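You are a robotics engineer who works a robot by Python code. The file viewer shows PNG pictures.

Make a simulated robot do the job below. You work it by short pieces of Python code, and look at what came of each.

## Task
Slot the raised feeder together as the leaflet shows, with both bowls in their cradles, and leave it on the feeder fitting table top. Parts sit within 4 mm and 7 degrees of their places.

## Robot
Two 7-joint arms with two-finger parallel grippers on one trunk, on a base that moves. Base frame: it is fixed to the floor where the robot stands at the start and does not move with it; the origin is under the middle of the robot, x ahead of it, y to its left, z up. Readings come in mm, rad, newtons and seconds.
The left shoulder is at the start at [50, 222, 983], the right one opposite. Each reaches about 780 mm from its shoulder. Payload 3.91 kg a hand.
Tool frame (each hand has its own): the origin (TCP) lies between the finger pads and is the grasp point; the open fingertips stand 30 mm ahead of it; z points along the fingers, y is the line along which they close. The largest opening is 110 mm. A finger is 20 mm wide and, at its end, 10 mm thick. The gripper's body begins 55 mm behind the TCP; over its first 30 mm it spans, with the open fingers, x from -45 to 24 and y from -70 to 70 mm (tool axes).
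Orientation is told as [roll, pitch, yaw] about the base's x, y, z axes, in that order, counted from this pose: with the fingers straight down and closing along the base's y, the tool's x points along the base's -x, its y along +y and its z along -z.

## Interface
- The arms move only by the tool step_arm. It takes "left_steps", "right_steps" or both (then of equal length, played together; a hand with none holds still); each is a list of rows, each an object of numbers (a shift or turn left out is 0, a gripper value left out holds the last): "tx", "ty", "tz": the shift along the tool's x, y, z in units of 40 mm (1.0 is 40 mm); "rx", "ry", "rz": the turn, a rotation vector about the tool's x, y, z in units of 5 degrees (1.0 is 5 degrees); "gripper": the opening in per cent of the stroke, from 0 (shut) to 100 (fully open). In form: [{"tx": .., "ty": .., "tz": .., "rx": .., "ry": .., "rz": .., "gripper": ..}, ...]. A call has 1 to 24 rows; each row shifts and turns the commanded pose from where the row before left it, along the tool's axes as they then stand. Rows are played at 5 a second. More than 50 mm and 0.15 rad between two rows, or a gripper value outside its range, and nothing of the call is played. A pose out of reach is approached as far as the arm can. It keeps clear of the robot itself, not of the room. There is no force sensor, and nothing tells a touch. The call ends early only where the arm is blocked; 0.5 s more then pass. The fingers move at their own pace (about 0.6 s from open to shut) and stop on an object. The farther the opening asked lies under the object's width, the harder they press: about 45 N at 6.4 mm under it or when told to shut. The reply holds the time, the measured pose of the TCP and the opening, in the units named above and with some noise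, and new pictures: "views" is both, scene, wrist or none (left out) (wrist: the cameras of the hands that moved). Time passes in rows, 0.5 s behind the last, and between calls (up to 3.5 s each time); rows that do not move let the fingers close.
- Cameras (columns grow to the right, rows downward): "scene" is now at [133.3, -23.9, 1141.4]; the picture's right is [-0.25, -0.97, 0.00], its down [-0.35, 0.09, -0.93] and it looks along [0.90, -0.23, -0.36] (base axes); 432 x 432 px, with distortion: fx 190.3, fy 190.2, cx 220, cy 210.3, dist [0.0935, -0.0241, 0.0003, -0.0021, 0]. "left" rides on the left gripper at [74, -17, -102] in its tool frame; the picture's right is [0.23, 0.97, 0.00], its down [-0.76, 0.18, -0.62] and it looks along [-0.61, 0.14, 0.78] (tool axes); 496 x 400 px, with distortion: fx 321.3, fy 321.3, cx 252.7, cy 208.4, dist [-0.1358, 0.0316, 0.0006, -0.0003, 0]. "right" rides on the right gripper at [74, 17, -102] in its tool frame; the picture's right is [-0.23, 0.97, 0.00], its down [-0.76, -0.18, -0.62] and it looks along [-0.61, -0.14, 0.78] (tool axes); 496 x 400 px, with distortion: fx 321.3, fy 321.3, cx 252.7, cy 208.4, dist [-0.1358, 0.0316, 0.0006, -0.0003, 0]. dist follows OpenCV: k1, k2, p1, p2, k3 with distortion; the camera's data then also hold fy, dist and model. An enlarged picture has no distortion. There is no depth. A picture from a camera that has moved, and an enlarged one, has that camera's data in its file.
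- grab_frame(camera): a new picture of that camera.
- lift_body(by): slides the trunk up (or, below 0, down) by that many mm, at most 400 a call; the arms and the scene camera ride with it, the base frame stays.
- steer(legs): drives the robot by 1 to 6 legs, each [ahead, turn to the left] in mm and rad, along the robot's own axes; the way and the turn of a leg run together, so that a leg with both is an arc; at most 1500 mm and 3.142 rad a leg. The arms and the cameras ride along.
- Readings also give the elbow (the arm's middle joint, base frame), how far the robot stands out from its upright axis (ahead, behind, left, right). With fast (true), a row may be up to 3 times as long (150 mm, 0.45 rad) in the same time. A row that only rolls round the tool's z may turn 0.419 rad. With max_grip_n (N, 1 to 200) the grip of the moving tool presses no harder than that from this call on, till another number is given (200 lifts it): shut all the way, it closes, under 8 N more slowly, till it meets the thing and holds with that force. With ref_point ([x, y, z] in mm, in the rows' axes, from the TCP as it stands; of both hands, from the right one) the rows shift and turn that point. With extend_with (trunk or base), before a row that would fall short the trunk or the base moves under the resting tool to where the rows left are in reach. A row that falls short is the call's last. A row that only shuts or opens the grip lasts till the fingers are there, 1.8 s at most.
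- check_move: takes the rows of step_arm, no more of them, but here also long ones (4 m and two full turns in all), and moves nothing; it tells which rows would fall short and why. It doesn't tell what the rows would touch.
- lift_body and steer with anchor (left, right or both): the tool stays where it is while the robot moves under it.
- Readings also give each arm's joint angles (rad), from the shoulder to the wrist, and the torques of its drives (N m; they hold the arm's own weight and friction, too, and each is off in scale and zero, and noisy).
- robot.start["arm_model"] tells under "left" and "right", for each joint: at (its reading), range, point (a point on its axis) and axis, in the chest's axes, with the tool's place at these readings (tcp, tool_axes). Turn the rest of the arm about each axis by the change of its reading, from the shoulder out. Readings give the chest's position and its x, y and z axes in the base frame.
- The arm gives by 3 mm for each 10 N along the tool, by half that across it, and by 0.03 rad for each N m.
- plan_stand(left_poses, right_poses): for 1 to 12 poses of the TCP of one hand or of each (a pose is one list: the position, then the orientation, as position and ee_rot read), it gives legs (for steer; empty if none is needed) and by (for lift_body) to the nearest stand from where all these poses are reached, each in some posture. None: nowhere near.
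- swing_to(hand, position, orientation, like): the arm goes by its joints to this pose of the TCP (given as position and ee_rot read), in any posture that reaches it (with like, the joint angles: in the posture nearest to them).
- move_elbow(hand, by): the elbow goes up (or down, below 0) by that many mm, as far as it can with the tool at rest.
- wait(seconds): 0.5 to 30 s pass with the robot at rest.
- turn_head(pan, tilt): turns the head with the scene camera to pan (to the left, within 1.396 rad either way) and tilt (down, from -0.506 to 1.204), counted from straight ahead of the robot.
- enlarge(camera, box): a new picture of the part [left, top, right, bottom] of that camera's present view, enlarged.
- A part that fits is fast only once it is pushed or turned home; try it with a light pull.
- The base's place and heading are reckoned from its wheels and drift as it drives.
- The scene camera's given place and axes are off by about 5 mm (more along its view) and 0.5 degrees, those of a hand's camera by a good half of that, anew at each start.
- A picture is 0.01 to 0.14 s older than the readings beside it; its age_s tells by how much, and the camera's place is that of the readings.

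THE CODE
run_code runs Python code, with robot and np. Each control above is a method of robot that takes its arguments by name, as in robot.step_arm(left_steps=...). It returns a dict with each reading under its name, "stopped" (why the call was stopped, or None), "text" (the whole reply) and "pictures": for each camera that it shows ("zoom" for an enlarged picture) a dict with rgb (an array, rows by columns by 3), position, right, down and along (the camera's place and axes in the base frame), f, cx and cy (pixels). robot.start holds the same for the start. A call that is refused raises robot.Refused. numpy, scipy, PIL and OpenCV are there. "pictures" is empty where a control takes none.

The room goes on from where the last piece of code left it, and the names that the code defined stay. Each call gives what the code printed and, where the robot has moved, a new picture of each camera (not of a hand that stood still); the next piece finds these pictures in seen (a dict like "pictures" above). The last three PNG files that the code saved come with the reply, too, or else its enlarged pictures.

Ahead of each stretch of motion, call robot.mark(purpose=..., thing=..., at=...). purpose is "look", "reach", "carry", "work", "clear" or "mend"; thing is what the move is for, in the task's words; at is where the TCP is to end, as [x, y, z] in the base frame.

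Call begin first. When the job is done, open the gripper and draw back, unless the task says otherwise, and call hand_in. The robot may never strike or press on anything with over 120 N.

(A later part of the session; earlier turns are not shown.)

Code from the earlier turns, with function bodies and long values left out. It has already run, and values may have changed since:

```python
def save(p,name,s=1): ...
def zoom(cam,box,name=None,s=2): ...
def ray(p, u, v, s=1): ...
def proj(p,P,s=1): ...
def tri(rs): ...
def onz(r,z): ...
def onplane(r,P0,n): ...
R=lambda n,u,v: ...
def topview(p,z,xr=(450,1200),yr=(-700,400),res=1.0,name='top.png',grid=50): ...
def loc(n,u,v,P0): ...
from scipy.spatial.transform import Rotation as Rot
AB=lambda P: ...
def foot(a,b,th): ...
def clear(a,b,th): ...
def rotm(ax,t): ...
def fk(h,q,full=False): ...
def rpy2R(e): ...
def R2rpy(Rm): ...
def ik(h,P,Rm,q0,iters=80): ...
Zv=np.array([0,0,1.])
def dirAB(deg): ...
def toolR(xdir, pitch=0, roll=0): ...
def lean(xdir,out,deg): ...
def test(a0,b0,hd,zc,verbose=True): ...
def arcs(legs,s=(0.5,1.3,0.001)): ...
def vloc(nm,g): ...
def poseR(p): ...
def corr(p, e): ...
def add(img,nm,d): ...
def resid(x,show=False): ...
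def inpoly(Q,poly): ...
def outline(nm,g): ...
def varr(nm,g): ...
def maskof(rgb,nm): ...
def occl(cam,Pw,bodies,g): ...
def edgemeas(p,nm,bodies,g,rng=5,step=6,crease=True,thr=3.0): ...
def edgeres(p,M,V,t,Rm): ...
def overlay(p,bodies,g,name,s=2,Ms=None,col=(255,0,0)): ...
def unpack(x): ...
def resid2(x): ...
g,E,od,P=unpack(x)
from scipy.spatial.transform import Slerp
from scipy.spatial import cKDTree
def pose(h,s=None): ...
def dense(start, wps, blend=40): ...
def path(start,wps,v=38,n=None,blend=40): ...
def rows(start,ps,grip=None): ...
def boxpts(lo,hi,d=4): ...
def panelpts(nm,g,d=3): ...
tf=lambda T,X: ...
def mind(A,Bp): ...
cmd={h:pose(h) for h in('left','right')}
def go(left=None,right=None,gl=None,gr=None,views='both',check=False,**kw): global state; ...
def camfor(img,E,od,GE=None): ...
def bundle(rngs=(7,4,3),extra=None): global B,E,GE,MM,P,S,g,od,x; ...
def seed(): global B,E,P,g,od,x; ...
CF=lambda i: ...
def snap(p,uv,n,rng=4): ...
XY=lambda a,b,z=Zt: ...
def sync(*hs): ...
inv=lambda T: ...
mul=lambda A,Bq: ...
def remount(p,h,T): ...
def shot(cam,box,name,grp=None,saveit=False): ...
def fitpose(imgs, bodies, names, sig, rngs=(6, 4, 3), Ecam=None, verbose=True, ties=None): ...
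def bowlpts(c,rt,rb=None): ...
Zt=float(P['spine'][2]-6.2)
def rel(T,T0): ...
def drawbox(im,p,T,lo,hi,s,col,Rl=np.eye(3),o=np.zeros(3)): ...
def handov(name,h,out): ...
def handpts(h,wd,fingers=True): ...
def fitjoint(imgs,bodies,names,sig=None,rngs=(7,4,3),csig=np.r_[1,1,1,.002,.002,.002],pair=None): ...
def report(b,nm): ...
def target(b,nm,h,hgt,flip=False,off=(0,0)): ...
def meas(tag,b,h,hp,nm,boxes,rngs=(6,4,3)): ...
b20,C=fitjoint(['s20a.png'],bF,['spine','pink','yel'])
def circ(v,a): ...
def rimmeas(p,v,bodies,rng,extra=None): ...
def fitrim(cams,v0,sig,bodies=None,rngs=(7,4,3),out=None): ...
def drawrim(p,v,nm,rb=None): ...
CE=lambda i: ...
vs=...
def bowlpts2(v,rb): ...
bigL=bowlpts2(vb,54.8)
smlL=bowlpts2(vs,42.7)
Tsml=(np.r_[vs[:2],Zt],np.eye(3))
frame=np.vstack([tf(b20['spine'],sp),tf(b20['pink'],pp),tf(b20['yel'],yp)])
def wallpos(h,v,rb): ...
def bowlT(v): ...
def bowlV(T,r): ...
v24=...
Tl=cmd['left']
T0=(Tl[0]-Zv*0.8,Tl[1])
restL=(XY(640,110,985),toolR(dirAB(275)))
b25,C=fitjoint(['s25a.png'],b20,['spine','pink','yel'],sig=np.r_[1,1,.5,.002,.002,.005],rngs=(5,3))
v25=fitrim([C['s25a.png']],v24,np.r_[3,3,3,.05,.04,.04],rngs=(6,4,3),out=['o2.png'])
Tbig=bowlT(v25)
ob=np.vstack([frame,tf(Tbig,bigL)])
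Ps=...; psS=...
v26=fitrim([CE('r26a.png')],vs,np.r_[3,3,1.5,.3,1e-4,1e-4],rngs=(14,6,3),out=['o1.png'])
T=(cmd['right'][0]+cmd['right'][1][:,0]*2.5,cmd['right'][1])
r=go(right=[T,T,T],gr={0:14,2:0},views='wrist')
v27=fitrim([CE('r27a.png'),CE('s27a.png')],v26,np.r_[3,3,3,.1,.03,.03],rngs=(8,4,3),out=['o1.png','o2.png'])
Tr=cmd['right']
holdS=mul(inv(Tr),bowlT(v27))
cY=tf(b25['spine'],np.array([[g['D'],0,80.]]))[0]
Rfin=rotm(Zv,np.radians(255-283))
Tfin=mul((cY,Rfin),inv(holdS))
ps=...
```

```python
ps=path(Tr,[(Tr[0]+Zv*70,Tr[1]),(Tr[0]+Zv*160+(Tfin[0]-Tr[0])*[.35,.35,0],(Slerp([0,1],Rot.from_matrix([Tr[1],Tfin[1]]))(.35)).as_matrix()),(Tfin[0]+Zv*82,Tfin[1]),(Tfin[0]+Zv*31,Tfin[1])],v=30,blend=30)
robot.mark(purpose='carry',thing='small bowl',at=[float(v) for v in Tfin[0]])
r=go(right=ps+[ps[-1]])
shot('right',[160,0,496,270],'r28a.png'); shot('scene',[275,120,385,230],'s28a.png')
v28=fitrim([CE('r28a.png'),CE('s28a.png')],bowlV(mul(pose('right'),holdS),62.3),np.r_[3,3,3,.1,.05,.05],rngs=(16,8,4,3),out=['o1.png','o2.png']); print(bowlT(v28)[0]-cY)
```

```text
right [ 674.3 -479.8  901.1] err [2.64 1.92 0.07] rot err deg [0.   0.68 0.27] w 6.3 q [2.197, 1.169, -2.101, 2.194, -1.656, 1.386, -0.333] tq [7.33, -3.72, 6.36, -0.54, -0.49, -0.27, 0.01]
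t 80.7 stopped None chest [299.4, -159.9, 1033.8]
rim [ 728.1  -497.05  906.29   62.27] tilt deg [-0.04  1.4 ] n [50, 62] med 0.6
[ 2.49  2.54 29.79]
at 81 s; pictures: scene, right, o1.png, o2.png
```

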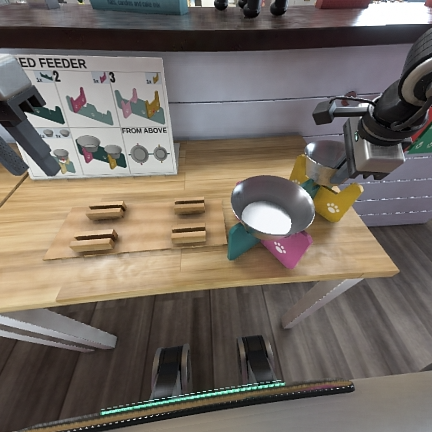

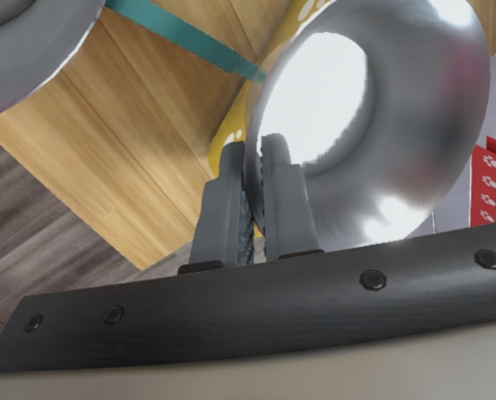

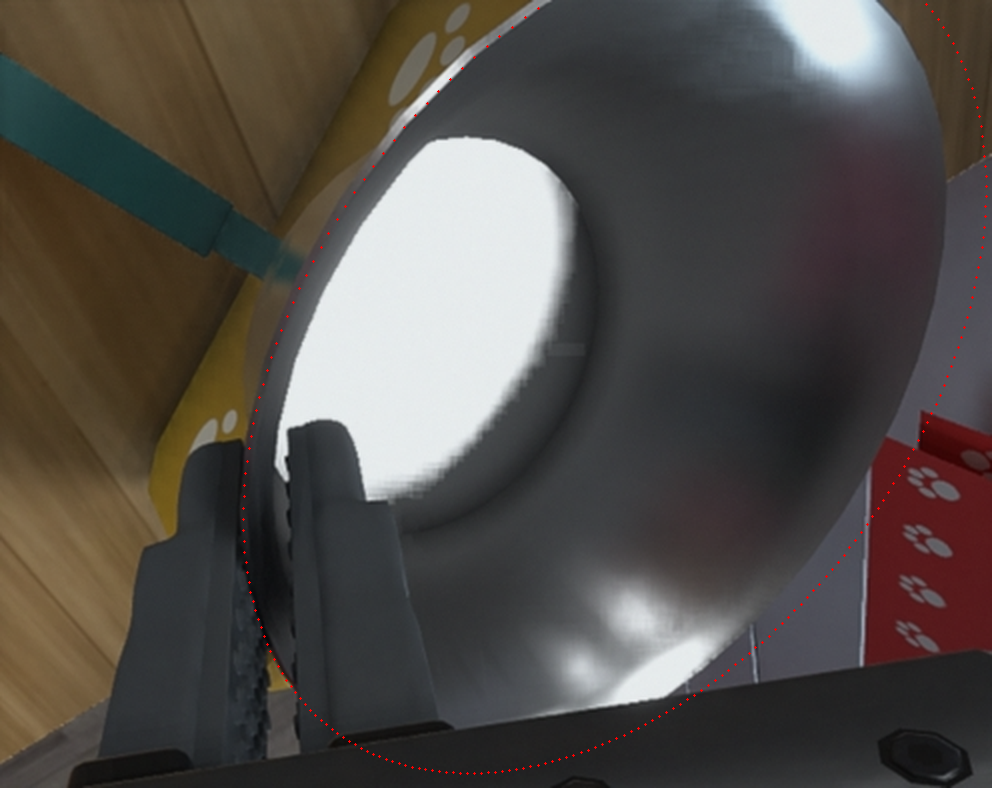

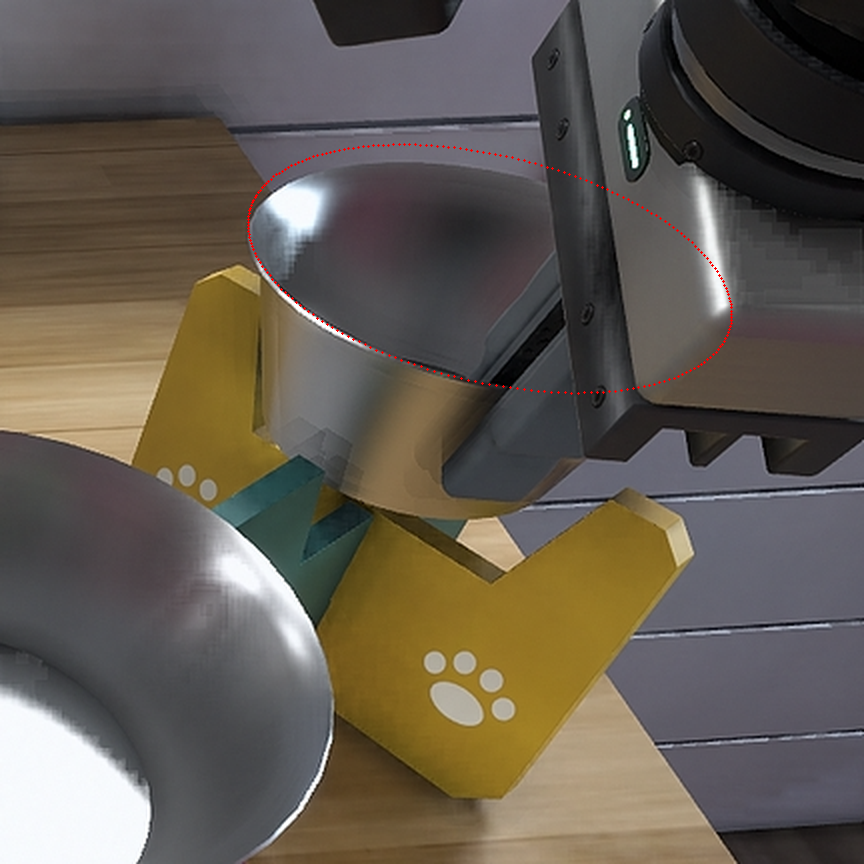

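```python
Tr=pose('right'); best=None
far=[(944,170),(938,300),(905,400),(850,505),(780,595),(700,662),(915,60),(870,0)]
def sagT(a): return mul(Tr,mul((np.zeros(3),rotm([1,0,0],np.radians(a))),holdS))
for a in np.arange(-7,7.1,.5):
    uv=proj(CE('r28a.png'),circ(bowlV(sagT(a),62.3),np.linspace(0,6.28,720)),2); e=np.mean(cKDTree(uv).query(far)[0])
    if best is None or e<best[0]: best=(e,a)
print(best)
shot('right',[0,0,300,200],'r28b.png')
bb,C=fitjoint(['s28a.png','r28a.png','r28b.png'],b25,['spine','yel'],sig=np.r_[.5,.5,.5,.002,.002,.002],rngs=(6,3))
v28=fitrim([C['r28a.png'],C['s28a.png']],bowlV(sagT(best[1]),62.3),np.r_[3,3,3,.1,.05,.05],rngs=(7,4,3),out=['o1.png','o2.png']); cY=tf(bb['spine'],np.array([[g['D'],0,80.]]))[0]; print(bowlT(v28)[0]-cY)
```

```text
(np.float64(3.9288281960475597), np.float64(3.5))
n {('s28a.png', 'spine'): 31, ('s28a.png', 'yel'): 101, ('r28a.png', 'spine'): 56, ('r28a.png', 'yel'): 40, ('r28b.png', 'spine'): 90, ('r28b.png', 'yel'): 46} med 0.14
 cam right [0.6  0.66 0.86] [-0.07  0.05 -0.01]
 cam scene [ 0.13 -0.18  0.24] [ 0.01 -0.04 -0.  ]
rim [ 727.76 -497.94  903.59   62.13] tilt deg [0.27 4.07] n [101, 112] med 0.35
[-0.21  1.68 26.91]
at 81 s; pictures: o1.png, o2.png
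```

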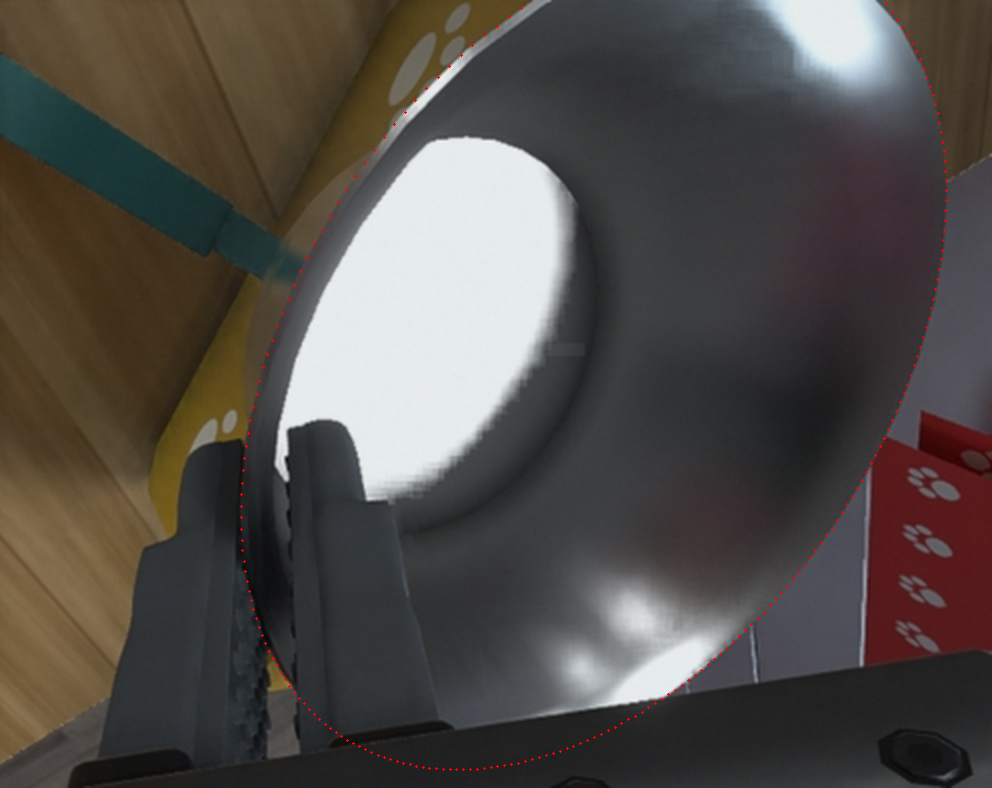

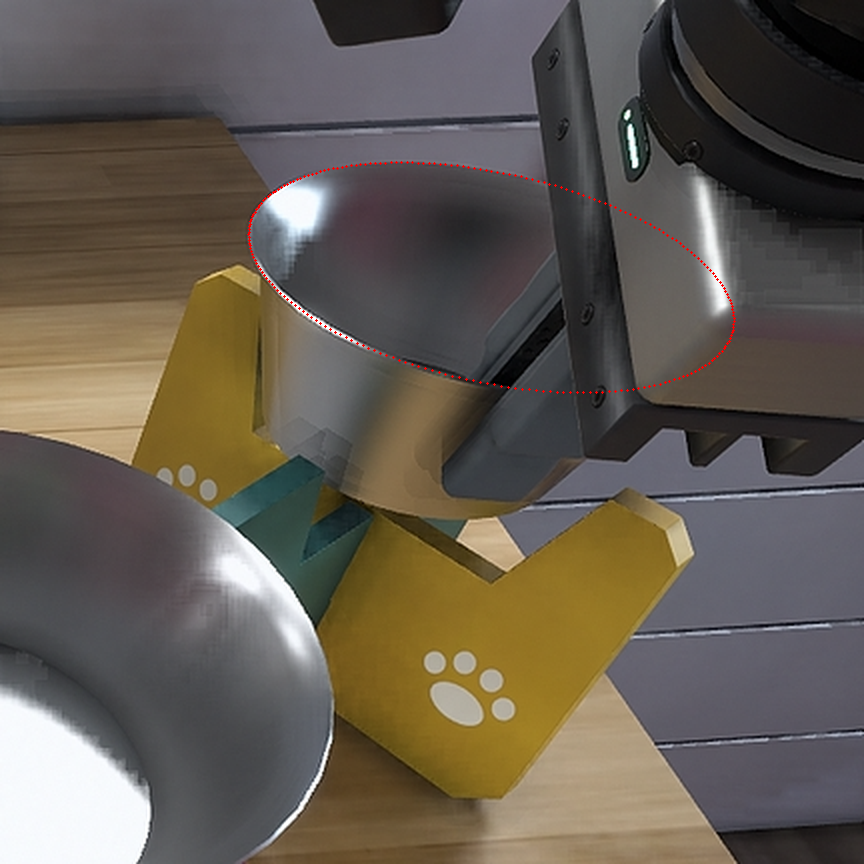

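```python
sync('right'); Tr=cmd['right']; holdS=mul(inv(Tr),bowlT(v28)); Tfin=mul((cY,np.eye(3)),inv(holdS)); print(Tfin[0]-Tr[0])
ps=path(Tr,[(Tfin[0]+Zv*16,Tfin[1]),Tfin],n=7,blend=4)
print([round(mind(tf(mul(T,holdS),smlL),ob),1) for T in ps],[round(mind(tf(T,handpts('right',6)),ob)) for T in ps],mind(tf(Tfin,handpts('right',33)),ob))
robot.mark(purpose='carry',thing='small bowl',at=[float(v) for v in Tfin[0]])
r=go(right=ps+[ps[-1]],views='wrist')
shot('right',[160,0,496,270],'r29a.png'); shot('right',[0,0,300,200],'r29b.png'); shot('scene',[275,120,385,230],'s29a.png')
bb,C=fitjoint(['s29a.png','r29a.png','r29b.png'],b25,['spine','yel'],sig=np.r_[1,1,.5,.002,.002,.005],rngs=(6,3))
v29=fitrim([C['r29a.png'],C['s29a.png']],bowlV(mul(pose('right'),holdS),62.2),np.r_[3,3,3,.1,.04,.04],rngs=(8,4,3),out=['o1.png','o2.png']); print(bowlT(v29)[0]-tf(bb['spine'],np.array([[g['D'],0,80.]]))[0],bb['spine'][0])
```

```text
[ -3.49  -1.44 -30.64]
[6.9, 6.5, 6.4, 5.3, 3.3, 1.3, 0.5] [28, 28, 27, 25, 24, 23, 22] 25.11040381798082
right [ 669.5 -482.1  872. ] err [-1.31 -0.86  1.54] rot err deg [-0.26 -0.18 -0.04] w 6.3 q [2.128, 1.222, -2.14, 2.272, -1.84, 1.309, -0.255] tq [7.03, -3.14, 5.71, -0.48, -0.4, -0.17, -0.08]
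t 82.5 stopped None chest [299.1, -159.6, 1033.9]
n {('s29a.png', 'spine'): 27, ('s29a.png', 'yel'): 59, ('r29a.png', 'spine'): 33, ('r29a.png', 'yel'): 38, ('r29b.png', 'spine'): 42, ('r29b.png', 'yel'): 41} med 0.1
 cam right [ 0.99  0.61 -0.16] [-0.02  0.01  0.  ]
 cam scene [-0.19 -0.07 -0.09] [-0.04 -0.02 -0.02]
rim [ 723.35 -500.25  878.44   62.22] tilt deg [-0.48 -0.7 ] n [106, 113] med 0.58
[-0.02 -1.36  2.05] [ 643.07 -327.3   739.52]
at 83 s; pictures: scene, right, o1.png, o2.png
```

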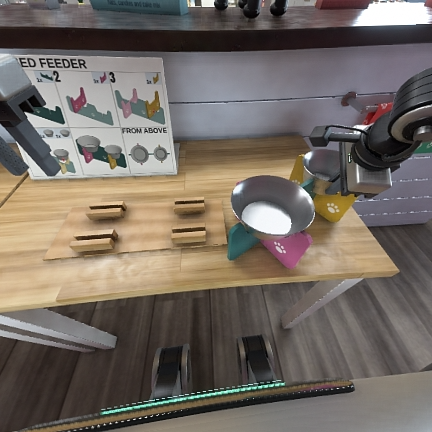

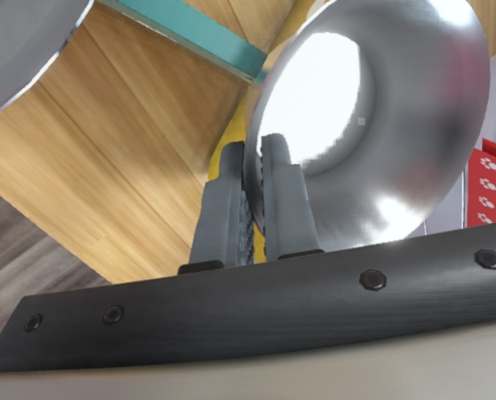

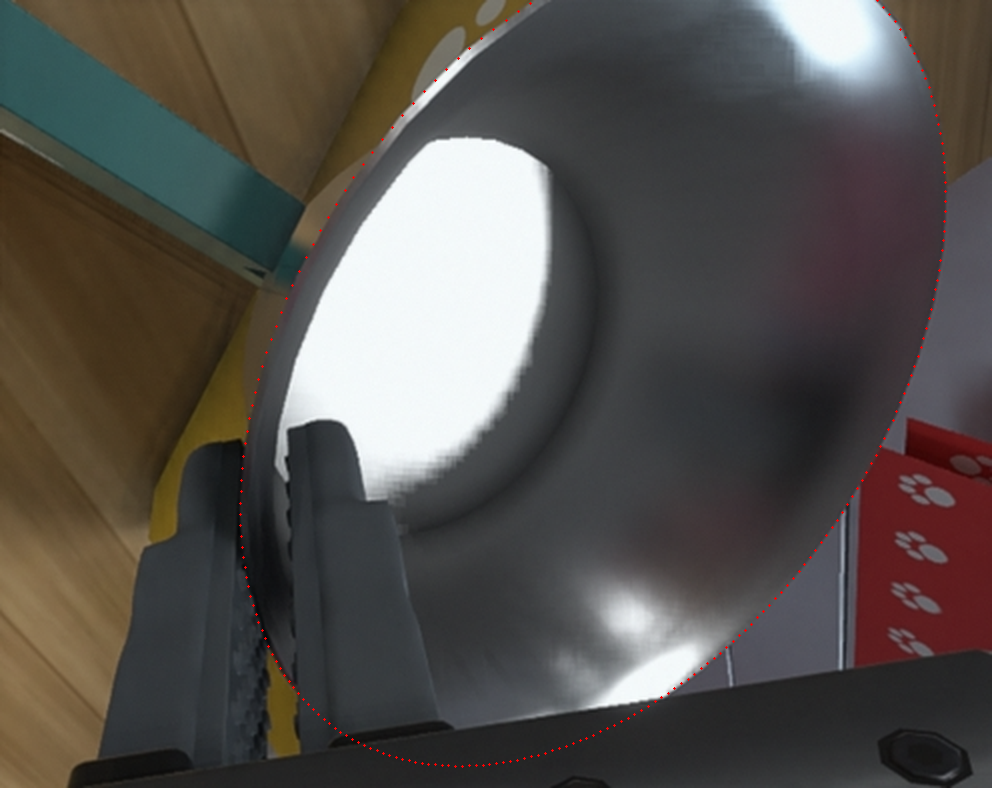

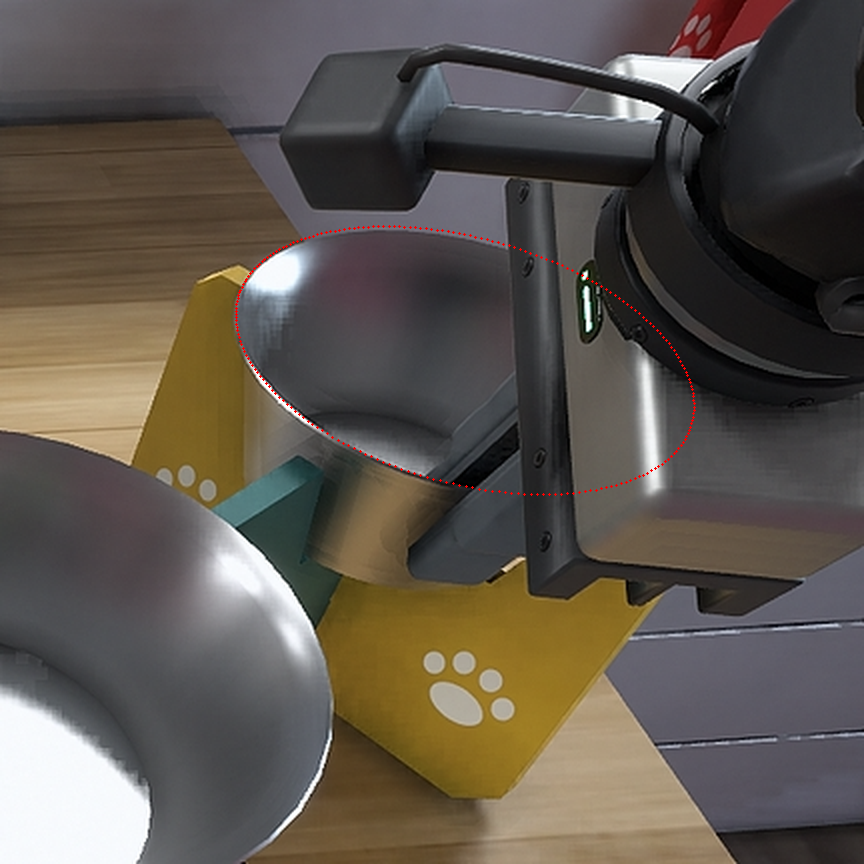

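```python
Tr=cmd['right']; T0=(Tr[0]+np.array([0.2,0.8,-1.6]),Tr[1])
restR=(XY(60,150,1040),lean(dirAB(0),dirAB(270),5))
ps=[T0,T0,T0,T0]+path(T0,[(T0[0]-T0[1][:,2]*70,T0[1]),restR],v=30,blend=25)
ob2=np.vstack([ob,tf((cY,np.eye(3)),smlL)])
print(len(ps),[round(mind(tf(T,handpts('right',33)),ob2)) for T in ps])
chk=robot.check_move(right_steps=rows(Tr,ps))['text']; print(chk); assert 'every row is in reach' in chk
robot.mark(purpose='clear',thing='small bowl',at=[float(v) for v in restR[0]])
r=go(right=ps,gr={2:30})
shot('scene',[215,135,375,285],'s30a.png',saveit=True); shot('scene',[280,135,370,225],'s30b.png'); shot('right',[0,0,496,270],'r30a.png')
b30,C=fitjoint(['s30a.png','s30b.png','r30a.png'],b25,['spine','pink','yel'],sig=np.r_[2,2,2,.01,.01,.01],rngs=(6,4,3)); report(b30,'pink'); report(b30,'yel')
v30=fitrim([C['s30b.png'],C['r30a.png']],v29,np.r_[3,3,3,.1,.04,.04],rngs=(6,4,3),out=['o1.png','o2.png']); print('small',bowlT(v30)[0]-tf(b30['spine'],np.array([[g['D'],0,80.]]))[0])
v31=fitrim([C['s30a.png']],v25,np.r_[3,3,3,.05,.04,.04],rngs=(6,4,3)); print('big',bowlT(v31)[0]-tf(b30['spine'],np.array([[0,0,80.]]))[0])
```

```text
13 [12, 12, 12, 12, 12, 14, 23, 41, 61, 83, 106, 126, 133]
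every row is in reach
right [ 668.2 -547.5 1042. ] err [-2.61  0.49  2.  ] rot err deg [-0.35 -0.06 -0.01] w 33.2 q [2.405, 1.136, -1.962, 1.724, -1.234, 1.819, -0.984] tq [7.54, -6.22, 6.26, -1.55, -0.06, -0.17, -0.09]
t 85.8 stopped None chest [299.8, -159.1, 1033.3]
n {('s30a.png', 'spine'): 78, ('s30a.png', 'pink'): 65, ('s30a.png', 'yel'): 53, ('s30b.png', 'spine'): 32, ('s30b.png', 'yel'): 92, ('r30a.png', 'spine'): 3, ('r30a.png', 'yel'): 7} med 0.24
 cam right [ 0.68  0.41 -0.04] [-0.02  0.04  0.02]
 cam scene [-0.23  0.27 -0.08] [-0.   -0.02  0.01]
pink in spine axes: mouth [-0.39  0.15 -0.11] slot top [-0.27 -0.01 39.89] turn [0.24 0.17 0.11]
 spine in world [ 642.86 -327.34  739.44] tilt [ 0.04 -0.04 -0.12]
yel in spine axes: mouth [-0.36 -0.38  0.69] slot top [-0.38 -0.07 40.69] turn [-0.44 -0.03 -0.64]
 spine in world [ 642.86 -327.34  739.44] tilt [ 0.04 -0.04 -0.12]
rim [ 724.09 -500.98  877.02   62.38] tilt deg [-0.01  0.19] n [166, 88] med 0.37
small [ 0.03 -1.53  0.86]
rim [ 643.26 -327.38  877.69   78.48] tilt deg [0.69 0.85] n [176] med 0.55
big [-0.38  0.62  1.66]
at 86 s; pictures: scene, right, s30a.png, o1.png, o2.png
```

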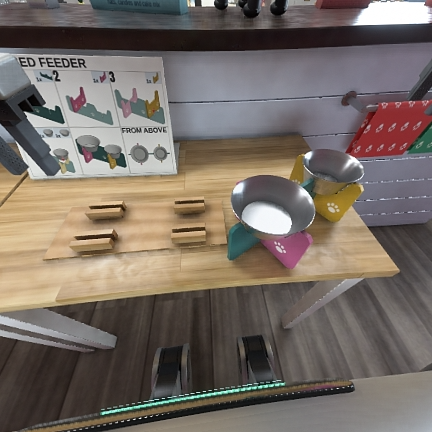

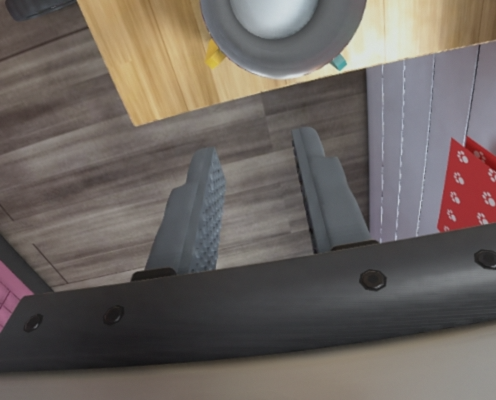

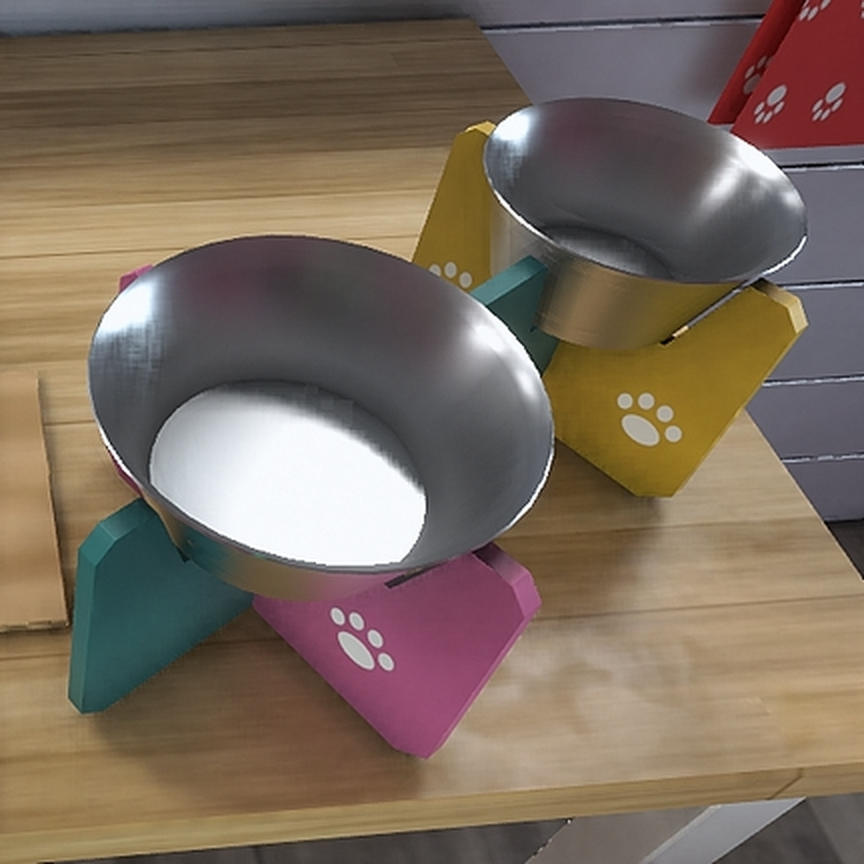

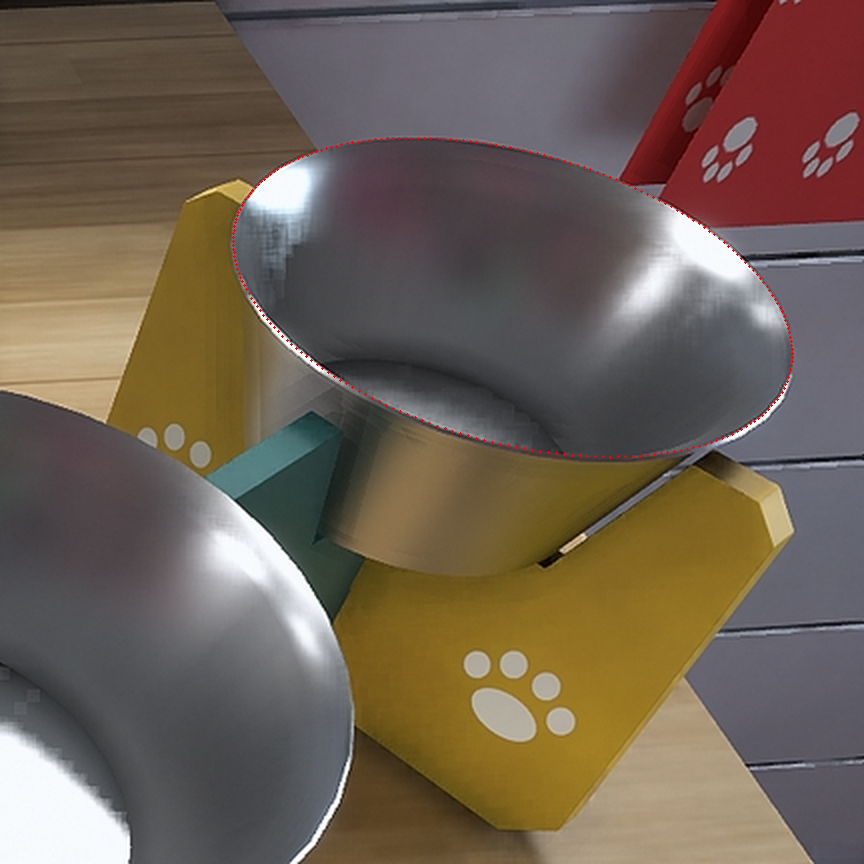

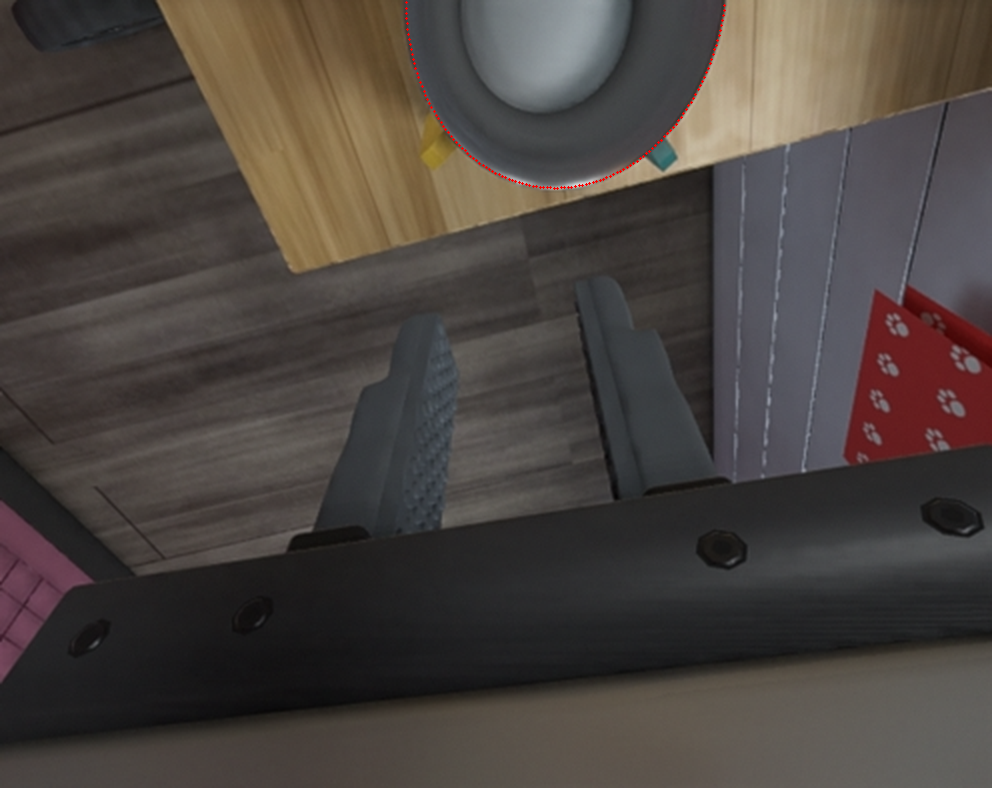

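Request:
hand_in()

```text
Handed in.
```

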